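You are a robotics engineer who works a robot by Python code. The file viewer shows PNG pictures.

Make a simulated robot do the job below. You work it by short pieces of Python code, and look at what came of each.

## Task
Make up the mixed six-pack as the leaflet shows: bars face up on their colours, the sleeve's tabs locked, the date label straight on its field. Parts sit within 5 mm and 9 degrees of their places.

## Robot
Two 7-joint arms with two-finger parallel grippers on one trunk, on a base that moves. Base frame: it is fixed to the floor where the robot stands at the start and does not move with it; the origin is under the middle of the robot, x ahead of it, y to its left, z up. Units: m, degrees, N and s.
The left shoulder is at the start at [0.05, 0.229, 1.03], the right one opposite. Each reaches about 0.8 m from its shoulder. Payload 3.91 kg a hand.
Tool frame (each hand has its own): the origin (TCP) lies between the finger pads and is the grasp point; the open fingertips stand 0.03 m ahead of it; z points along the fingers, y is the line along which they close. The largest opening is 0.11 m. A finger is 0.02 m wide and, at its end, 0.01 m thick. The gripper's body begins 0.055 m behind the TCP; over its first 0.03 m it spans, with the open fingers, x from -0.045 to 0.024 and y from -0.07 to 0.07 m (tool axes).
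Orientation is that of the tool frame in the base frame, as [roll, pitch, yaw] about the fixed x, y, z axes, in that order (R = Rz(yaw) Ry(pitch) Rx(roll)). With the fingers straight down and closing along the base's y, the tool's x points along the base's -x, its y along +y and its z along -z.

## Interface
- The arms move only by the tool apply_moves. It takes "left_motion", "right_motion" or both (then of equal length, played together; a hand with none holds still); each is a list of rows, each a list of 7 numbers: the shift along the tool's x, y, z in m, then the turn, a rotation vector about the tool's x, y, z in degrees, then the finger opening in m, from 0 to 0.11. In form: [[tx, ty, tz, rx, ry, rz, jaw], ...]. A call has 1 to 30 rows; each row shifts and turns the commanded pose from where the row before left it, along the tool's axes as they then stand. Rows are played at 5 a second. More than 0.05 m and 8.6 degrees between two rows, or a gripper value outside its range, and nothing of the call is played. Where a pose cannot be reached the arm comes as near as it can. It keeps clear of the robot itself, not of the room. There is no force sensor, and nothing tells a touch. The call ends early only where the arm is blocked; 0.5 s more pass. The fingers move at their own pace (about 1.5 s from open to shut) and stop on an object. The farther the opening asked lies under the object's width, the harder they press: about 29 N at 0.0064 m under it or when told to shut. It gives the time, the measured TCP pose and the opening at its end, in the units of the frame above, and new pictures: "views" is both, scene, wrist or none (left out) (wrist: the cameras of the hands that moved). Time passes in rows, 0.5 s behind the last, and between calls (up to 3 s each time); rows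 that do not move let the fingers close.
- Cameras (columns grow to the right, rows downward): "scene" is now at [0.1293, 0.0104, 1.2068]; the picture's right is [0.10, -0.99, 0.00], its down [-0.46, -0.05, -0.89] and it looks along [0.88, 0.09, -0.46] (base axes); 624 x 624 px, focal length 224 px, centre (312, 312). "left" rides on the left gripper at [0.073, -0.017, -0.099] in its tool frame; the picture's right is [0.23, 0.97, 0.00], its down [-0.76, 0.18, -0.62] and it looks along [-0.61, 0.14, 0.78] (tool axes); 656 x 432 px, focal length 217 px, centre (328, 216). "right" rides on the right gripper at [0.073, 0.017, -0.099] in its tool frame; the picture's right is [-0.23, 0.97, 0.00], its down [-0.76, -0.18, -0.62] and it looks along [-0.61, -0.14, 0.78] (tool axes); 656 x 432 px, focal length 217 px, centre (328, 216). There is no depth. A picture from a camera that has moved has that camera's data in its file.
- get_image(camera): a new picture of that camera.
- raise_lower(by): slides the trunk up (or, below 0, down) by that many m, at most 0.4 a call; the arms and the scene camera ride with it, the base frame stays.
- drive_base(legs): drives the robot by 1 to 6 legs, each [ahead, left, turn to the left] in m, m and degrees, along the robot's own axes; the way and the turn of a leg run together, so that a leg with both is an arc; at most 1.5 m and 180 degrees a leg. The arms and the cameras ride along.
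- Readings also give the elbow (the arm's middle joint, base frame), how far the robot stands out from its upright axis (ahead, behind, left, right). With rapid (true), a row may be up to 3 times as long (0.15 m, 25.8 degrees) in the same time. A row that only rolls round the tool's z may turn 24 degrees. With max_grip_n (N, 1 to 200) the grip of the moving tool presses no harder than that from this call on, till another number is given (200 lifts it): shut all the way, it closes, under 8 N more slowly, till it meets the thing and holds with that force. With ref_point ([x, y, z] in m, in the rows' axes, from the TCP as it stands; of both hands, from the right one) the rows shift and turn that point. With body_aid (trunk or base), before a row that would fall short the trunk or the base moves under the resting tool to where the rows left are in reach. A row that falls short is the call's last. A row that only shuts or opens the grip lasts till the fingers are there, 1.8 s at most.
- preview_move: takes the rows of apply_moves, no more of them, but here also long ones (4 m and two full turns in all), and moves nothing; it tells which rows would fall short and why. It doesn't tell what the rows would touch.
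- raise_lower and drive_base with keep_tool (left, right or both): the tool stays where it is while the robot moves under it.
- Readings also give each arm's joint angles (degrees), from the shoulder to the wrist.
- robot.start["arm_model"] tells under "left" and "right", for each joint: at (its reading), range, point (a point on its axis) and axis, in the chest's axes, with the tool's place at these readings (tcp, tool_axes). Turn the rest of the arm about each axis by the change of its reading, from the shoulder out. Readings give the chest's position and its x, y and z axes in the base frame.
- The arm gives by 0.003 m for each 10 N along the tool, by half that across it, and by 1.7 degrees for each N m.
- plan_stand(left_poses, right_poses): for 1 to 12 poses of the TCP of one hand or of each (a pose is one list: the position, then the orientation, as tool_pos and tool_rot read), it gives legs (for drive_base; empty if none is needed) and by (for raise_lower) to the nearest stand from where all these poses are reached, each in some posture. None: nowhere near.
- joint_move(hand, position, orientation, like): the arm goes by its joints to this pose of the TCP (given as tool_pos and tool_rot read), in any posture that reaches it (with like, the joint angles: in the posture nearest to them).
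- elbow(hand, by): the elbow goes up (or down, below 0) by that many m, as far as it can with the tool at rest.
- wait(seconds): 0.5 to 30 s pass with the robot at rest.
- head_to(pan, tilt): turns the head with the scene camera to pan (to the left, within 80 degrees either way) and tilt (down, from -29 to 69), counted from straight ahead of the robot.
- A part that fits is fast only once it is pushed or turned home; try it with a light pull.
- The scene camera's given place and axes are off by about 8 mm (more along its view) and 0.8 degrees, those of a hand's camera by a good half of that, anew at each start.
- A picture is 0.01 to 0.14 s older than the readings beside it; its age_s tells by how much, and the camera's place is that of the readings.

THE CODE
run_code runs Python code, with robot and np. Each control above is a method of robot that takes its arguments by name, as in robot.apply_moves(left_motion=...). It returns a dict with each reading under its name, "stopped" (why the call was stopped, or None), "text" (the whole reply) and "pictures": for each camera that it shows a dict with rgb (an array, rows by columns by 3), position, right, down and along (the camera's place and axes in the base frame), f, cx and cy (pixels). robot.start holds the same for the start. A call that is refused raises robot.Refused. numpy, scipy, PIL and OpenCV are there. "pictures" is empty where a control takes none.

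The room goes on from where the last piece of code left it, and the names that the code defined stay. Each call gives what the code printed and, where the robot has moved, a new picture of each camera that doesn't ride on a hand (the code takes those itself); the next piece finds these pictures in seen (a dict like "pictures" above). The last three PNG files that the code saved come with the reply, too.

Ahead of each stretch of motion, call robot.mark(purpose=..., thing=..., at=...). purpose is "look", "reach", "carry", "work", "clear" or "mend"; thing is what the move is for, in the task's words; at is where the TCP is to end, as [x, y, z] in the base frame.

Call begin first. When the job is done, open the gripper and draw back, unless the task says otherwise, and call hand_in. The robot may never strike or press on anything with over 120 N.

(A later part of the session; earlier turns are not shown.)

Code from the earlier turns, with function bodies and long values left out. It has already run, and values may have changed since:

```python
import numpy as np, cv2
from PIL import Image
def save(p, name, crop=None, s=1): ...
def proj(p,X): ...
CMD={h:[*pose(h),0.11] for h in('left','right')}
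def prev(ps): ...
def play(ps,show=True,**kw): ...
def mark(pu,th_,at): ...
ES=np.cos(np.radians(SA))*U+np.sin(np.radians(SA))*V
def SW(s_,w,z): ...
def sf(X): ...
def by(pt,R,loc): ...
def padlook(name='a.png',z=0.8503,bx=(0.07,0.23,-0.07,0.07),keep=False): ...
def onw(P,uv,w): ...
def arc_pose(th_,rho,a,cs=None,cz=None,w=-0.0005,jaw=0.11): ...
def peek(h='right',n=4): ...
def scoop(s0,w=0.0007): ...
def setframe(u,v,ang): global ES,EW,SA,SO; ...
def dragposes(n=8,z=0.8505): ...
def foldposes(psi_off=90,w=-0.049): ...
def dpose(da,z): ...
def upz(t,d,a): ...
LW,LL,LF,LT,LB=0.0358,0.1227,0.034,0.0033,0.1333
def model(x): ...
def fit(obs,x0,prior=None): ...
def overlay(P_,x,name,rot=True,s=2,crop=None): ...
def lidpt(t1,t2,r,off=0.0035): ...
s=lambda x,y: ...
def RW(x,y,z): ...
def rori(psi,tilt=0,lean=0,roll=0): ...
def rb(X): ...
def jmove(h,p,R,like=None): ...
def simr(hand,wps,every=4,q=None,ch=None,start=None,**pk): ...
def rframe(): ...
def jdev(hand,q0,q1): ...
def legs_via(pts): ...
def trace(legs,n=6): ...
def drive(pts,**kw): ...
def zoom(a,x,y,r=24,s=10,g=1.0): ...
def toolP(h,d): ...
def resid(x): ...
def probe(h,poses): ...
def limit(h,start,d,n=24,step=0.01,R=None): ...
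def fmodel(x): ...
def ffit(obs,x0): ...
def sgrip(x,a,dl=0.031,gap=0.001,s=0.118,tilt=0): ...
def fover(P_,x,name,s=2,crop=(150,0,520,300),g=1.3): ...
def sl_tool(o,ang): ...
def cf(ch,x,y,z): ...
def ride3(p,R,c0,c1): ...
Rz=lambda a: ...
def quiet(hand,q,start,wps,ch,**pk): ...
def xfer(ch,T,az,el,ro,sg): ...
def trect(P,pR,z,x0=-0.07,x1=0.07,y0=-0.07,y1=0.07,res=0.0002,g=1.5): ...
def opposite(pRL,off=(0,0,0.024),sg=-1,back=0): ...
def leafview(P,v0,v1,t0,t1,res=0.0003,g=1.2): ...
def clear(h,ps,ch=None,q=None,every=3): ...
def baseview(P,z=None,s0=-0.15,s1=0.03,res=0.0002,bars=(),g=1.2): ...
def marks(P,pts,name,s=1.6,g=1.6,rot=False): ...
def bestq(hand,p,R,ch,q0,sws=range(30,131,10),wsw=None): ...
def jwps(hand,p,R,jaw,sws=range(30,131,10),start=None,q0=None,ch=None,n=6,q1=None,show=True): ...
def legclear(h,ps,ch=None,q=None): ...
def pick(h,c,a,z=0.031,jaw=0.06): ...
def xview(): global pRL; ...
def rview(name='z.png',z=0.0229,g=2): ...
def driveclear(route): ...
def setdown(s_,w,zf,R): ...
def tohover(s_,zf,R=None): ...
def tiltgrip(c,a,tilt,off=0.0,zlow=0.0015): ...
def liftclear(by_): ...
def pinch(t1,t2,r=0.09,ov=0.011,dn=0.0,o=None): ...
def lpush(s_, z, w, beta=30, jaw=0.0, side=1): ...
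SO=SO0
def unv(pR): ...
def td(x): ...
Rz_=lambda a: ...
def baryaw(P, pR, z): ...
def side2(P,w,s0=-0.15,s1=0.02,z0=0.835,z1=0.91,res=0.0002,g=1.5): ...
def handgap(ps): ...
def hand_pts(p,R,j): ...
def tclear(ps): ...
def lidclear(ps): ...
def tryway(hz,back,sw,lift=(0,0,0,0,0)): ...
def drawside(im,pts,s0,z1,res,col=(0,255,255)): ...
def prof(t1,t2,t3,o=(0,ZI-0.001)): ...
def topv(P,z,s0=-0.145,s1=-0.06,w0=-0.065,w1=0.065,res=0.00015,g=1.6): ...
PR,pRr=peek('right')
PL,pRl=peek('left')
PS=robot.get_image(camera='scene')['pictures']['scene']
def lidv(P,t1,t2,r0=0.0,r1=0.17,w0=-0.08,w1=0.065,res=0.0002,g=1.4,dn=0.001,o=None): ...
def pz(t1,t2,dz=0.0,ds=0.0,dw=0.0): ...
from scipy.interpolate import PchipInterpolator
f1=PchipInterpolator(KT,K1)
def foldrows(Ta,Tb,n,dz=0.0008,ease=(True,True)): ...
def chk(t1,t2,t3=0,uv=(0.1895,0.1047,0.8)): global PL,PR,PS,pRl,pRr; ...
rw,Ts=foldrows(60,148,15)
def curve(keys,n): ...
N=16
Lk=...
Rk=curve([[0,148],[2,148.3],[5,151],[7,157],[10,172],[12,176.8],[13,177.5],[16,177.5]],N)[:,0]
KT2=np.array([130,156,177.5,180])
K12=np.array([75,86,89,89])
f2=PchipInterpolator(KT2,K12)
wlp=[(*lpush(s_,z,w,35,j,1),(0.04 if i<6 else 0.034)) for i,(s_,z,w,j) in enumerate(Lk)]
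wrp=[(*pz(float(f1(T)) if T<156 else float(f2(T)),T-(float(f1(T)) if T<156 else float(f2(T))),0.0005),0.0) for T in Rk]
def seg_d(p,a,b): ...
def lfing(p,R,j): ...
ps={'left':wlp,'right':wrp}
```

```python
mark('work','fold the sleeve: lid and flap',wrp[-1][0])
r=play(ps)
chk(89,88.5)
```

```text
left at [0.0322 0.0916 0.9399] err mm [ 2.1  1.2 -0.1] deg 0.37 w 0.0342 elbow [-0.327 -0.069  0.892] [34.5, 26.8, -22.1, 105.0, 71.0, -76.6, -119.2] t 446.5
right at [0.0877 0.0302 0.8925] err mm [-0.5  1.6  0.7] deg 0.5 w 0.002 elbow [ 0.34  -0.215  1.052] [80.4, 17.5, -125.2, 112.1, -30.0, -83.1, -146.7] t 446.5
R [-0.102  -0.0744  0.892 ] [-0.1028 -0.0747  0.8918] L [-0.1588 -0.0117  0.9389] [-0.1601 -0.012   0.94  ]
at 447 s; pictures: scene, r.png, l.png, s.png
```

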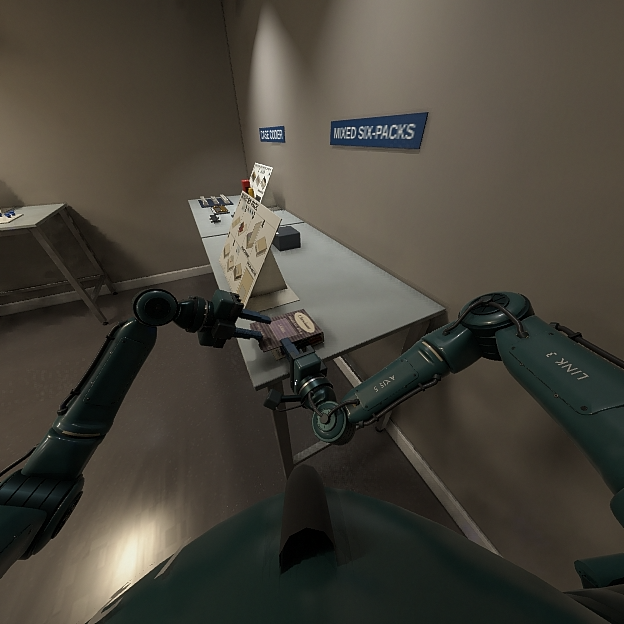

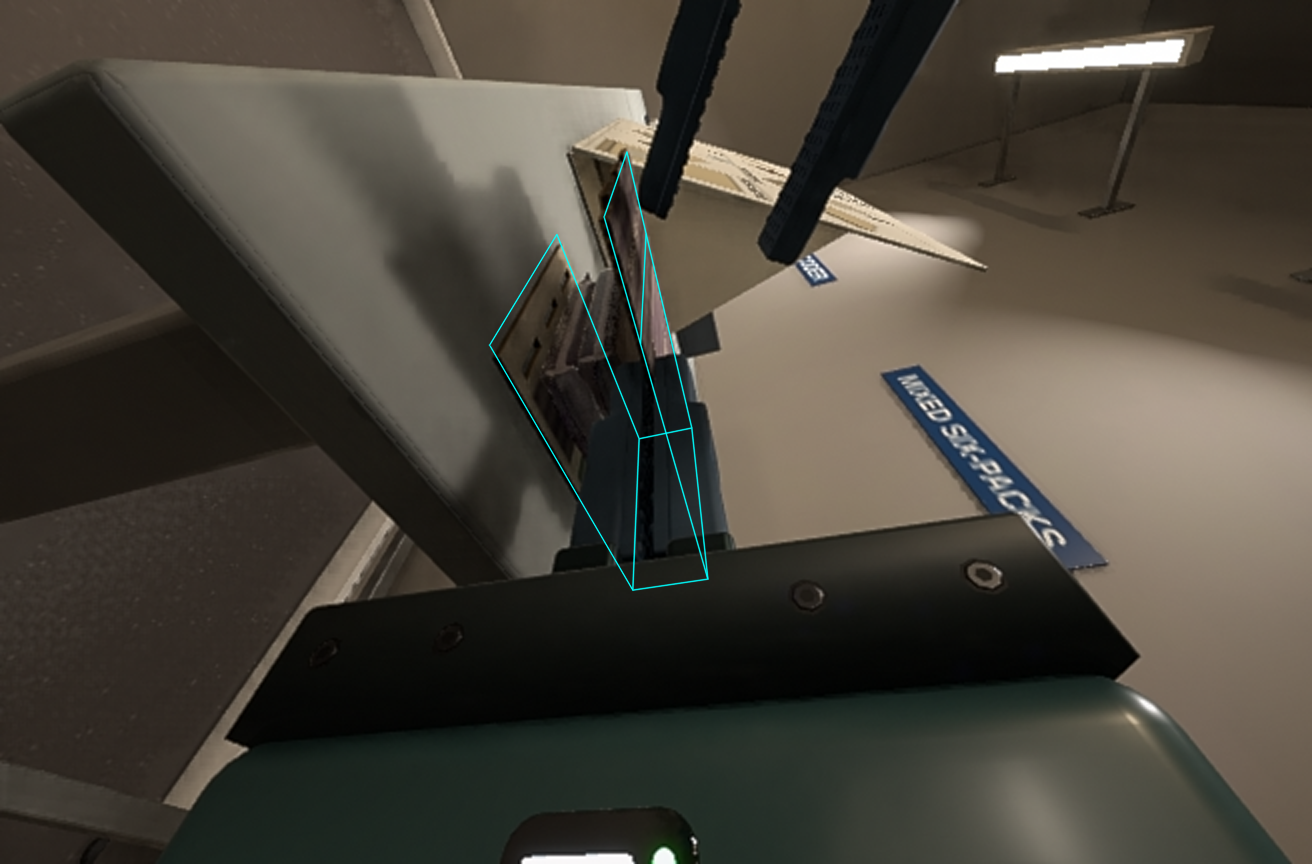

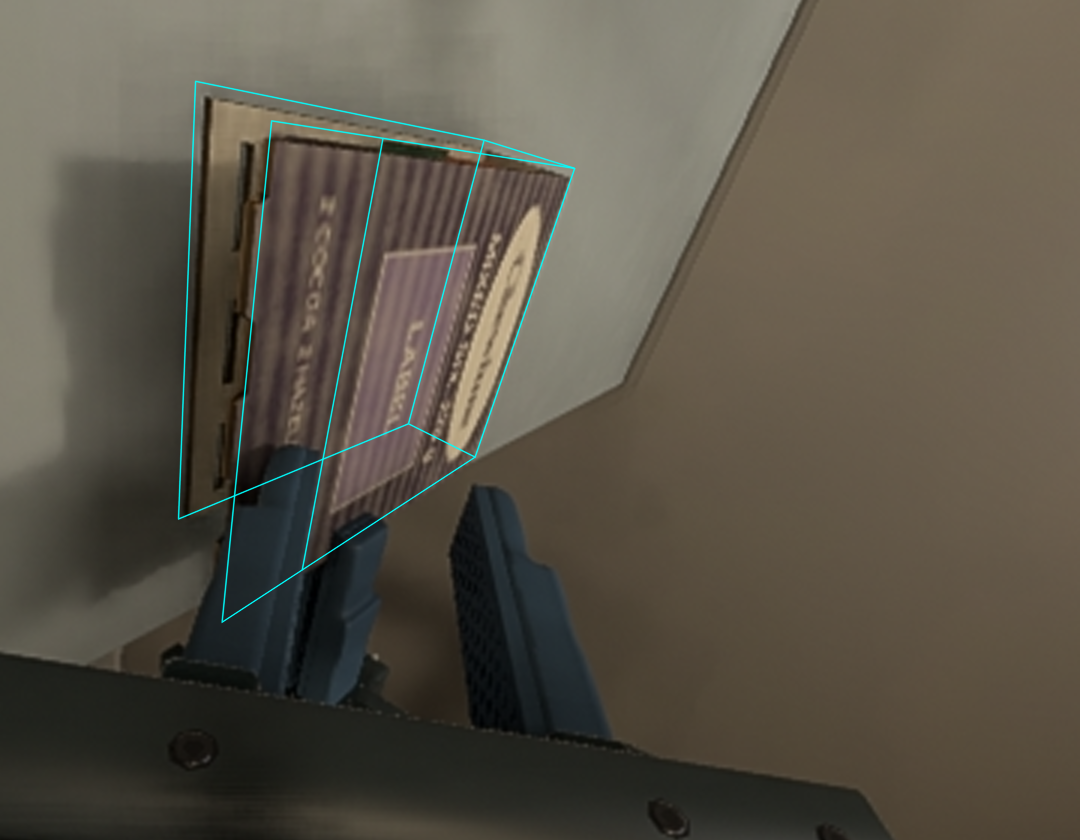

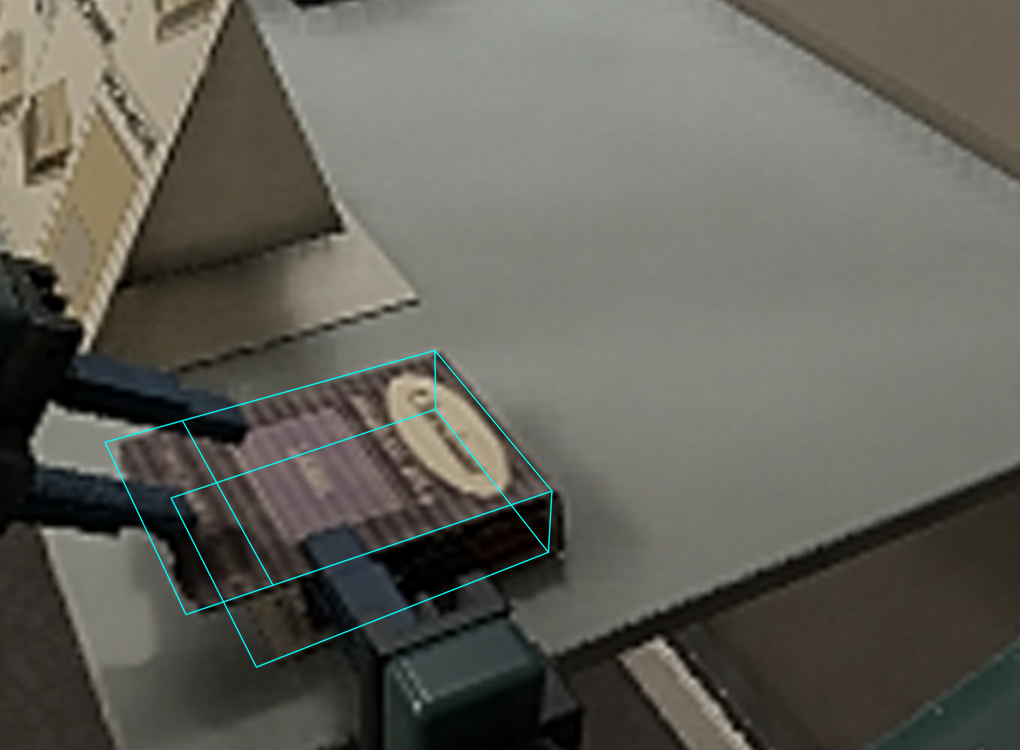

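```python
def rview(P,name,crop=(225,55,385,235),s=7,g=2.2,pts=None):
    a=np.clip(np.asarray(P['rgb'],float)*g,0,255).astype(np.uint8)[crop[1]:crop[3],crop[0]:crop[2]]
    im=cv2.resize(a,None,fx=s,fy=s,interpolation=cv2.INTER_CUBIC)
    for X in(pts or []):
        x,y=(proj(P,X)-crop[:2])*s;cv2.circle(im,(int(x),int(y)),2,(0,255,255),-1)
    im=np.ascontiguousarray(np.rot90(im,1));Image.fromarray(im).save(name)
PR,pRr=peek('right',8)
rview(PR,'r.png')
Image.fromarray(np.hstack([topv(PR,0.852,s0=-0.145,s1=-0.095,g=3),topv(PL,0.852,s0=-0.145,s1=-0.095)])).save('l.png')
Image.fromarray(np.vstack([side2(PR,w,s0=-0.19,s1=-0.08,z0=0.84,z1=0.92,res=0.00012,g=2.6) for w in(-0.055,-0.022)])).save('s.png')
print(sf(PR['position']),sf(PL['position']))
```

```text
[-0.1781 -0.1657  0.913 ] [-0.2526  0.0646  0.9827]
at 447 s; pictures: r.png, l.png, s.png
```

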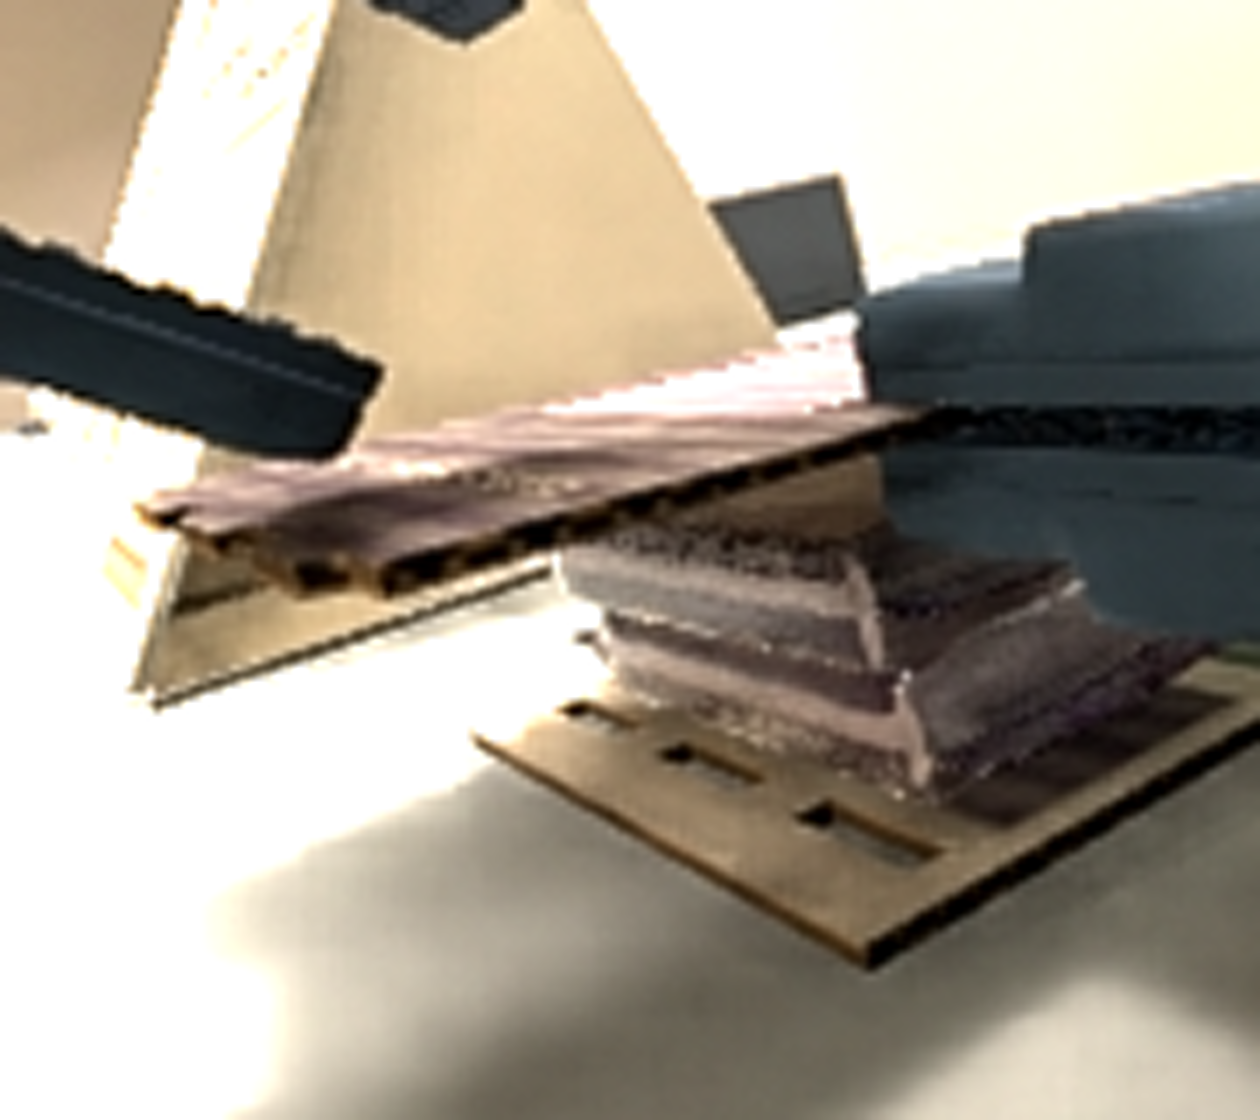

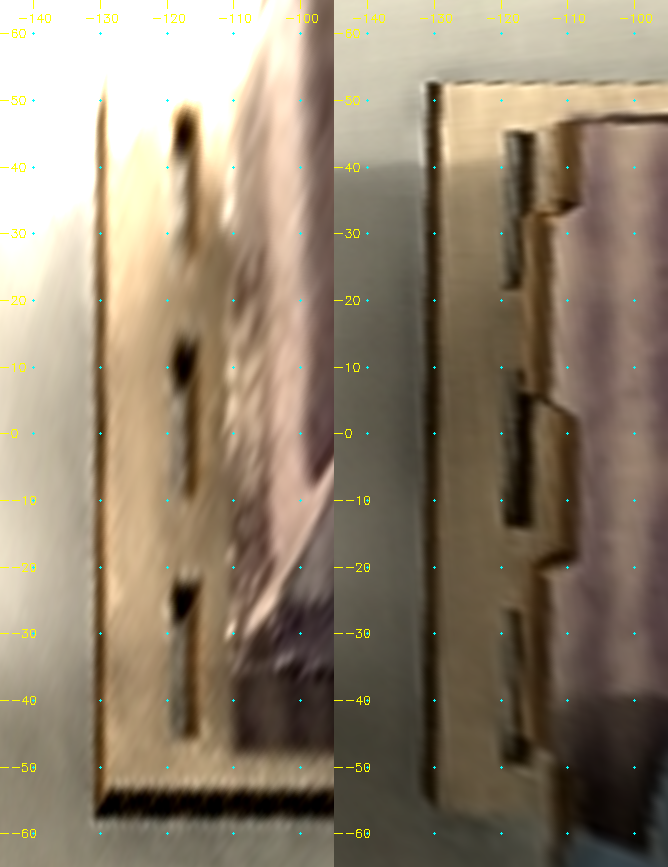

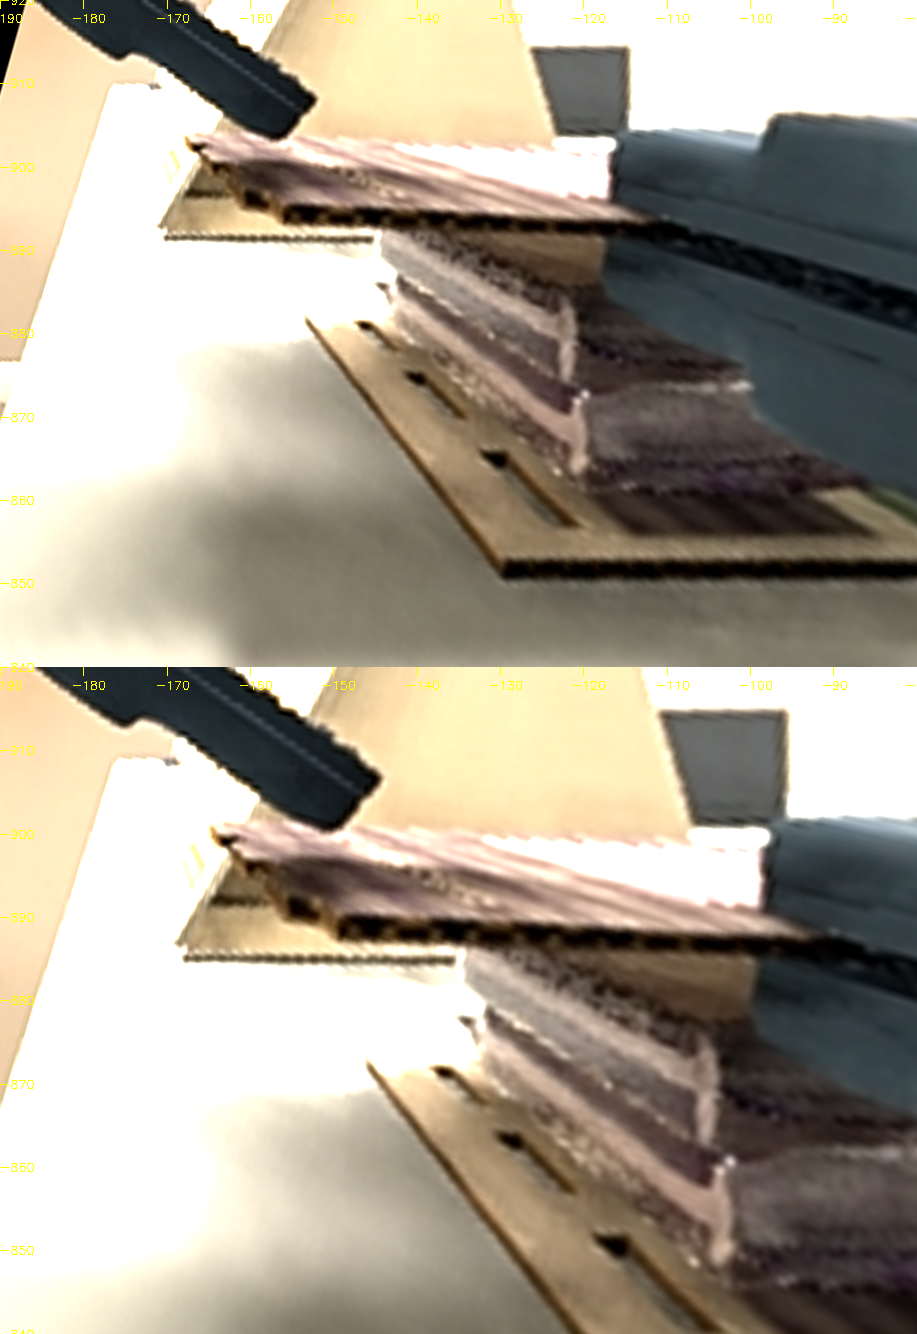

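```python
H3=np.array([-0.122,0.8935]);OFFL=np.array([0.0005,-0.0005])
def tipB(phi,H=None,rA=0.028,rB=0.021):
    H=H3 if H is None else H;f=np.radians(phi);d=np.array([-np.cos(f),-np.sin(f)]);n=np.array([-np.sin(f),np.cos(f)]);AB=np.array([0.0057,0.0082])
    if phi<=55: return H+rA*d+0.0007*n+AB
    rho=np.interp(phi,[55,90],[rA-0.010,rB]);return H+rho*d+0.0007*n
phis=[-6,2,12,23,34,45,56,66,75,82,88,91,92]
wlp=[]
for k,ph in enumerate(phis):
    B=tipB(ph)-OFFL
    wlp.append((*lpush(B[0],B[1],-0.012,35,0.034,1),0.034));print(ph,B.round(4),end=' ')
wrp=[(*pz(89,88.5-0.5*min(1,(k+1)/4),0.0005),0.0) for k in range(len(phis))]
ps={'left':wlp,'right':wrp};print(handgap(ps))
mark('work','fold the sleeve: flap with the tabs',wlp[-1][0])
r=play(ps)
def chk2():
    global PR,PL,PS,pRr,pRl
    PR,pRr=peek('right',8);PL,pRl=peek('left',6)
    print('R',sf(pRr[0]),sf(CMD['right'][0]),'L',sf(pRl[0]),sf(CMD['left'][0]))
    rview(PR,'r.png');save(PL,'l.png',crop=(230,20,430,230),s=5)
    Image.fromarray(np.vstack([side2(PR,w,s0=-0.17,s1=-0.08,z0=0.84,z1=0.91,res=0.0001,g=2.6) for w in(-0.055,-0.022)])).save('s.png')
chk2()
```

```text
-6 [-0.1446  0.9058] 2 [-0.1448  0.9019] 12 [-0.1443  0.8971] 23 [-0.1428  0.8919] 34 [-0.1404  0.8871] 45 [-0.1371  0.8829] 56 [-0.1332  0.8794] 66 [-0.1308  0.877 ] 75 [-0.1283  0.8751] 82 [-0.126  0.874] 88 [-0.1239  0.8732] 91 [-0.1228  0.873 ] 92 [-0.1225  0.873 ] [0.054, 0.051, 0.048, 0.044, 0.041, 0.038, 0.035, 0.034, 0.034, 0.034, 0.034, 0.034, 0.034]
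left at [0.0527 0.0928 0.9043] err mm [-0.4  2.   0.4] deg 0.35 w 0.0342 elbow [-0.31  -0.079  0.884] [32.8, 24.3, -25.1, 101.1, 68.0, -72.5, -122.2] t 449.4
right at [0.0891 0.0297 0.8932] err mm [0.7 1.1 0.5] deg 0.58 w 0.002 elbow [ 0.341 -0.21   1.05 ] [80.5, 17.6, -125.1, 112.3, -29.5, -83.0, -146.7] t 449.4
R [-0.1006 -0.0744  0.8935] [-0.1027 -0.0747  0.8927] L [-0.1392 -0.0107  0.9027] [-0.137  -0.012   0.9039]
at 449 s; pictures: scene, r.png, l.png, s.png
```

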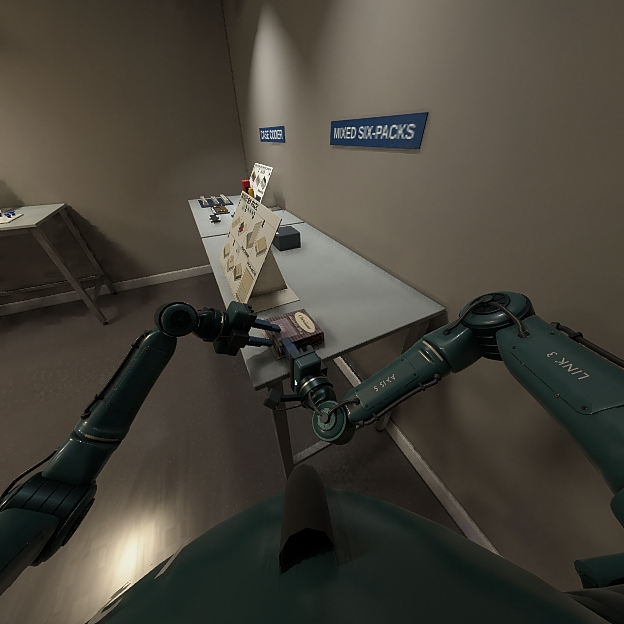

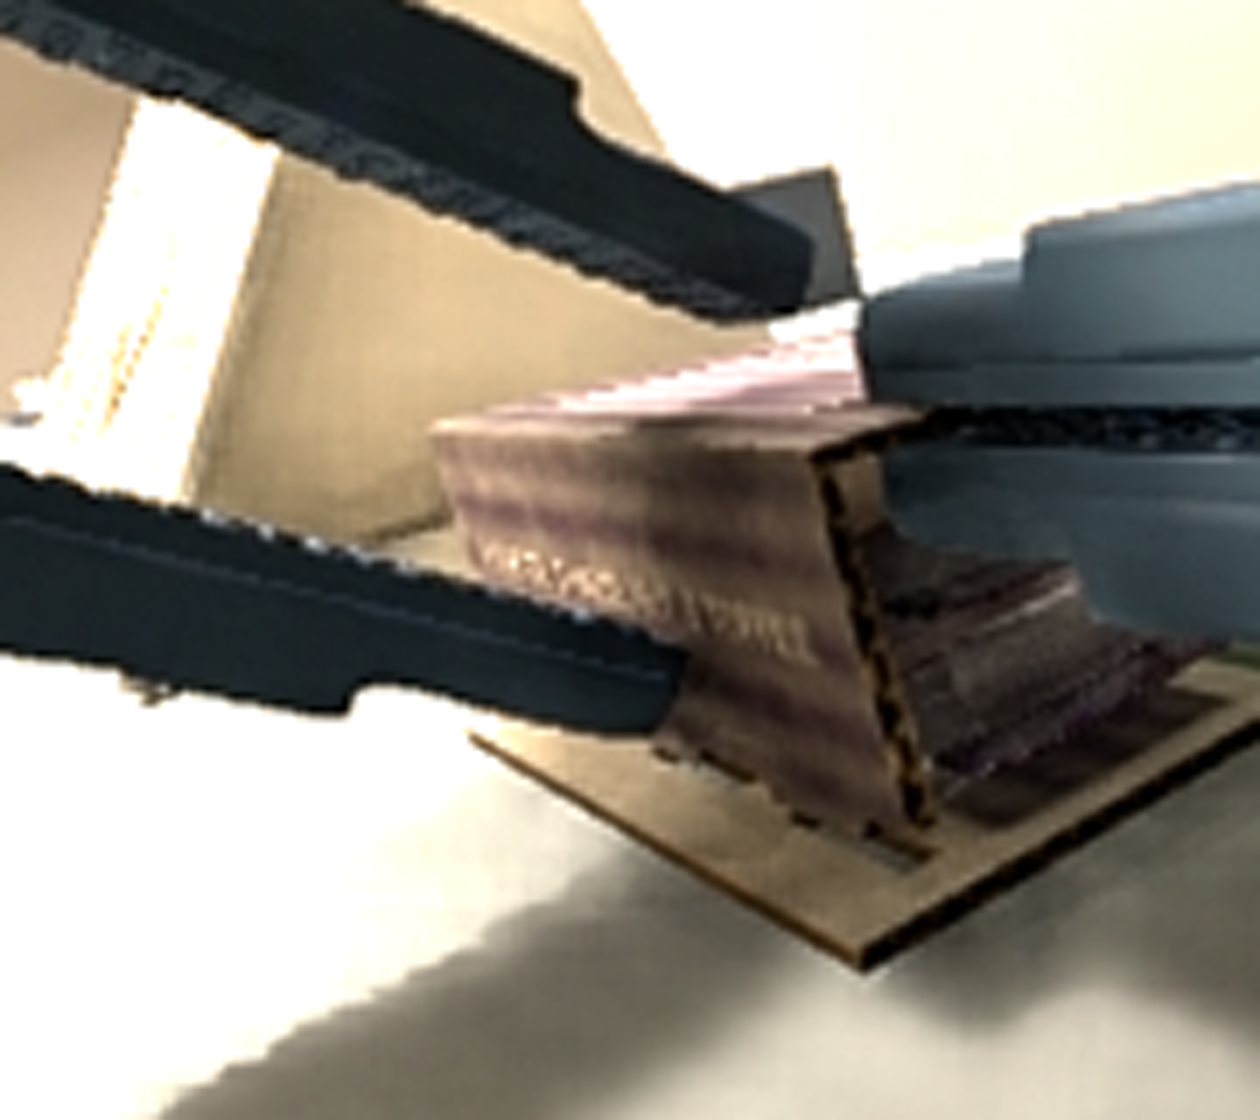

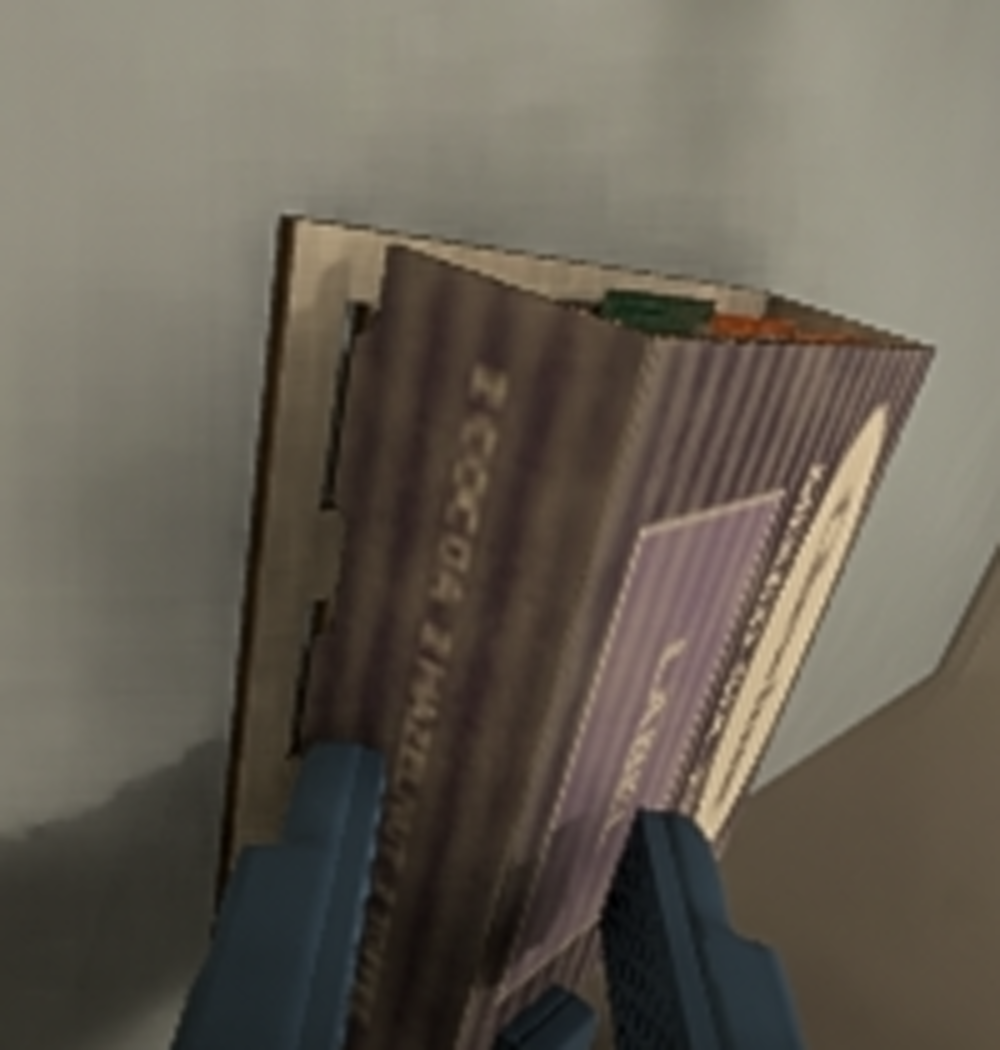

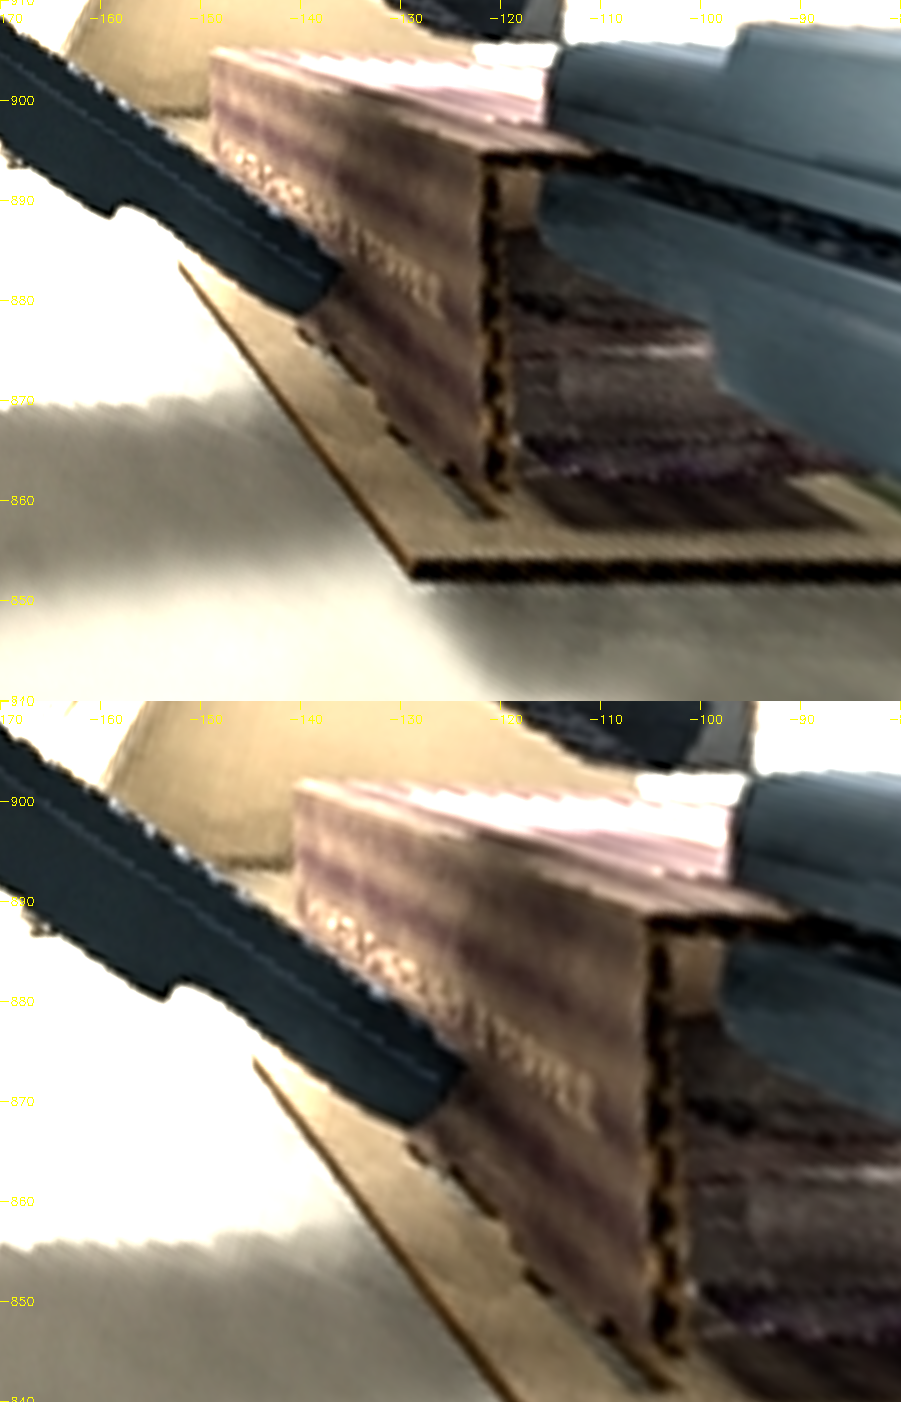

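```python
BL=np.array([-0.1225,0.873]);TT=177.0
def both(B,T,n=3,jaw=0.034,ds=0.0):
    global BL,TT,DS
    wl_=[];wr_=[]
    for k in range(1,n+1):
        f=k/n;f=f*f*(3-2*f) if n>2 else f;b=BL+(np.array(B)-BL)*f;t=TT+(T-TT)*f
        wl_.append((*lpush(b[0],b[1],-0.012,35,jaw,1),jaw));wr_.append((*pz(89,t-89,0.0005,DS+(ds-DS)*f),0.0))
    BL=np.array(B);TT=T;DS=ds;return play({'left':wl_,'right':wr_})
DS=0.0
mark('work','tabs into their slots',lpush(-0.1205,0.866,-0.012,35,0.034,1)[0])
r=both([-0.1204,0.871],178.0,n=2)
chk2()
```

```text
left at [0.0542 0.091  0.9021] err mm [-1.   0.2  0.1] deg 0.54 w 0.0339 elbow [-0.311 -0.081  0.883] [32.8, 24.0, -25.4, 100.9, 67.7, -72.2, -122.3] t 450.3
right at [0.0893 0.0297 0.8929] err mm [1.  1.1 2. ] deg 0.81 w 0.0019 elbow [ 0.34  -0.213  1.051] [80.5, 17.5, -125.2, 112.2, -29.6, -83.2, -147.0] t 450.3
R [-0.1025 -0.074   0.8926] [-0.1028 -0.0747  0.8909] L [-0.1362 -0.0104  0.9011] [-0.135 -0.012  0.902]
at 450 s; pictures: scene, r.png, l.png, s.png
```

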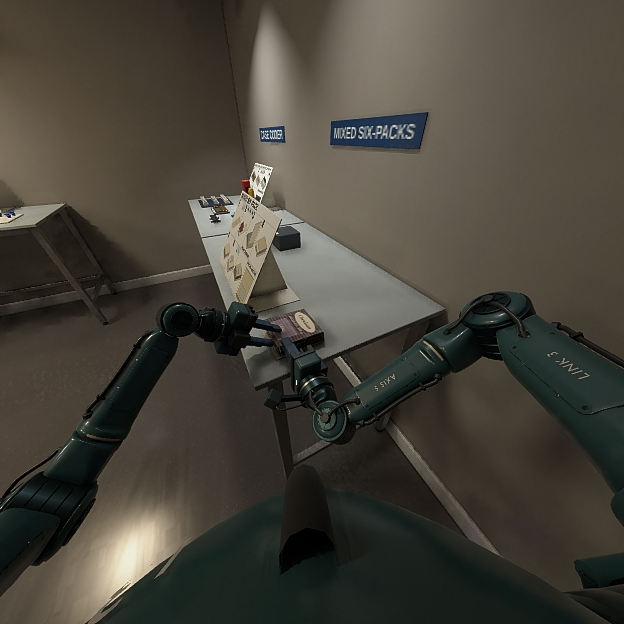

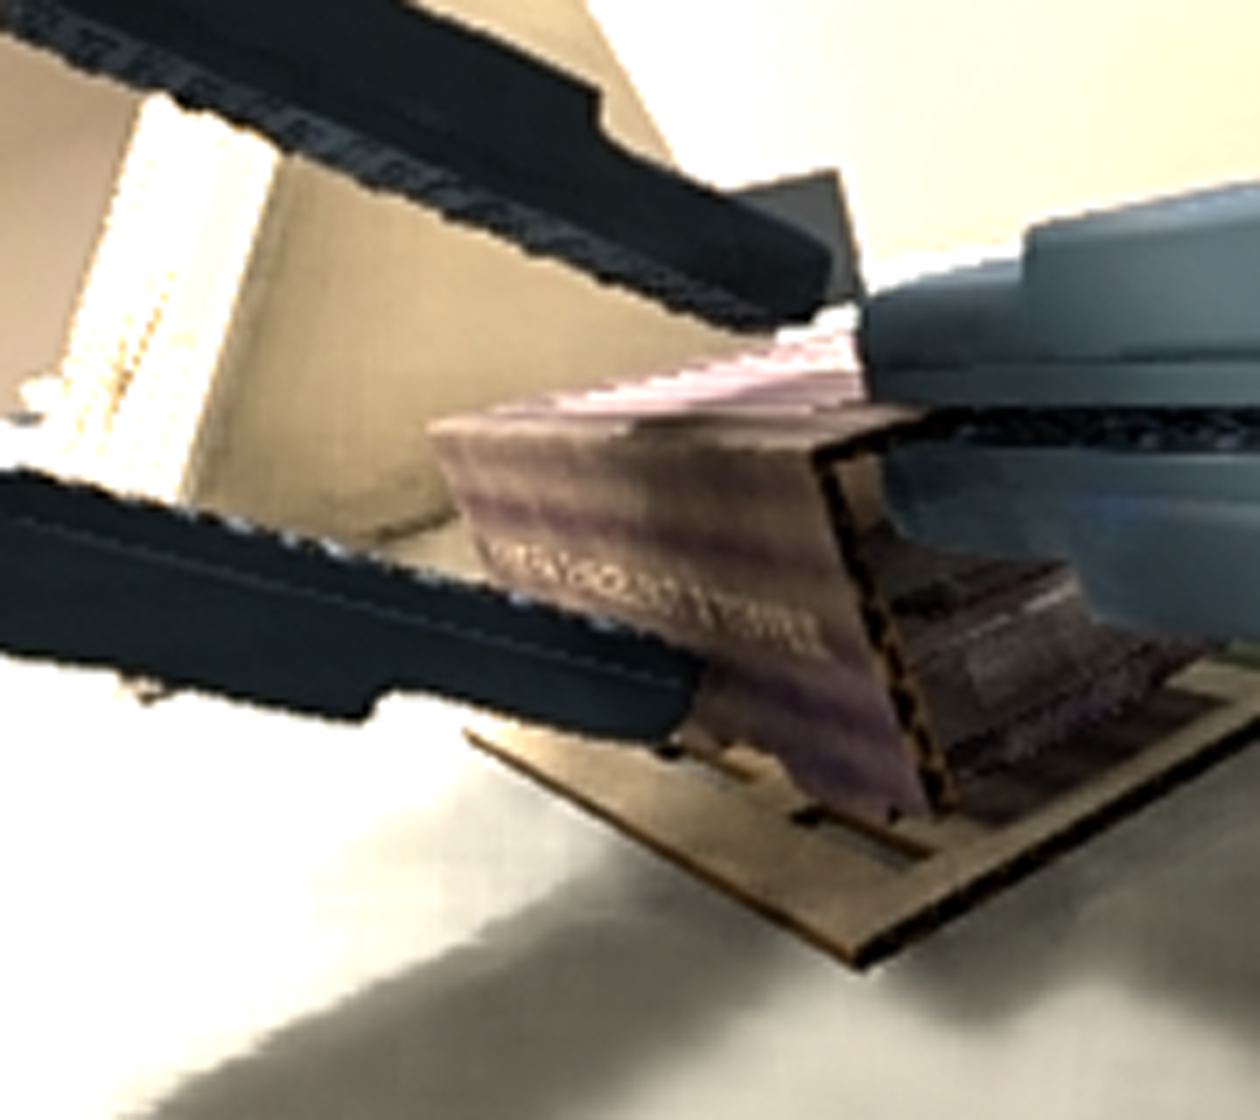

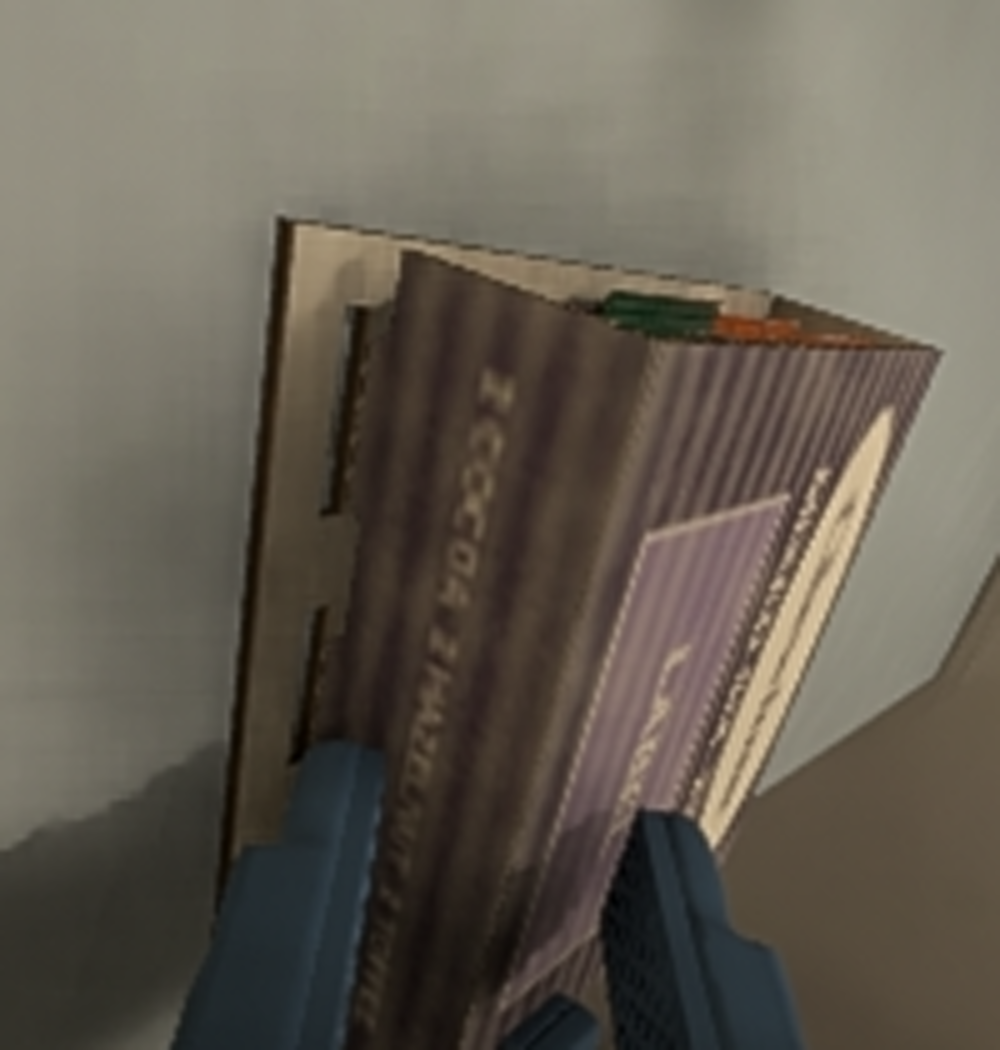

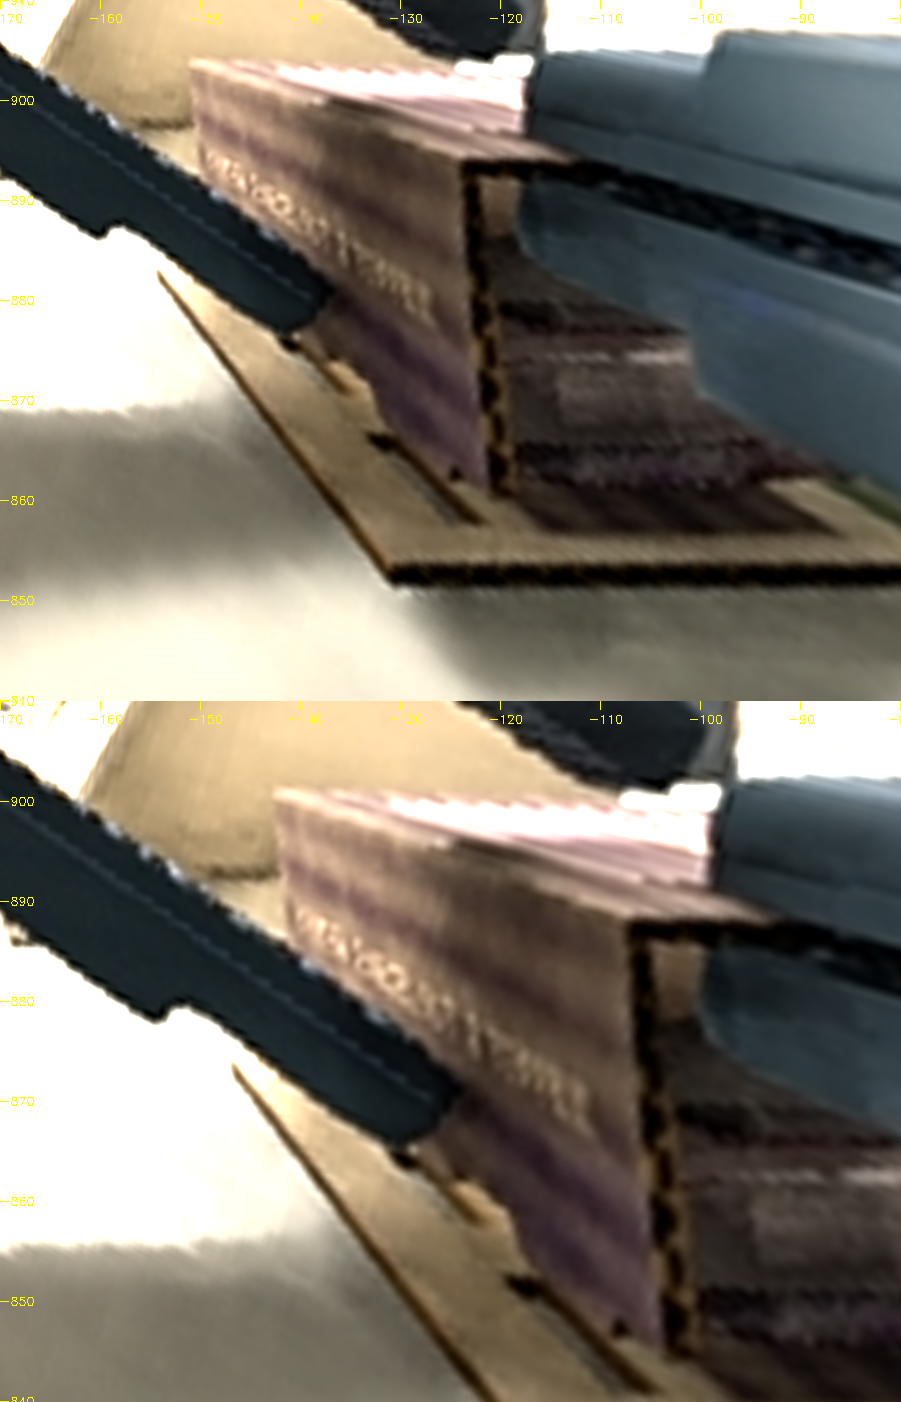

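```python
r=both([-0.1202,0.8648],181.2,n=4)
chk2()
```

```text
left at [0.0547 0.0911 0.8971] err mm [-0.7  0.3  1.3] deg 0.51 w 0.0342 elbow [-0.312 -0.082  0.88 ] [32.2, 24.0, -25.6, 100.6, 67.5, -71.5, -122.9] t 451.3
right at [0.0888 0.0283 0.8912] err mm [ 0.6 -0.2  6.1] deg 1.74 w 0.002 elbow [ 0.34  -0.212  1.05 ] [80.5, 16.9, -126.0, 111.4, -30.8, -83.8, -148.1] t 451.3
R [-0.1027 -0.0745  0.8912] [-0.1029 -0.0747  0.8851] L [-0.1373 -0.0122  0.8952] [-0.1348 -0.012   0.8958]
at 451 s; pictures: scene, r.png, l.png, s.png
```

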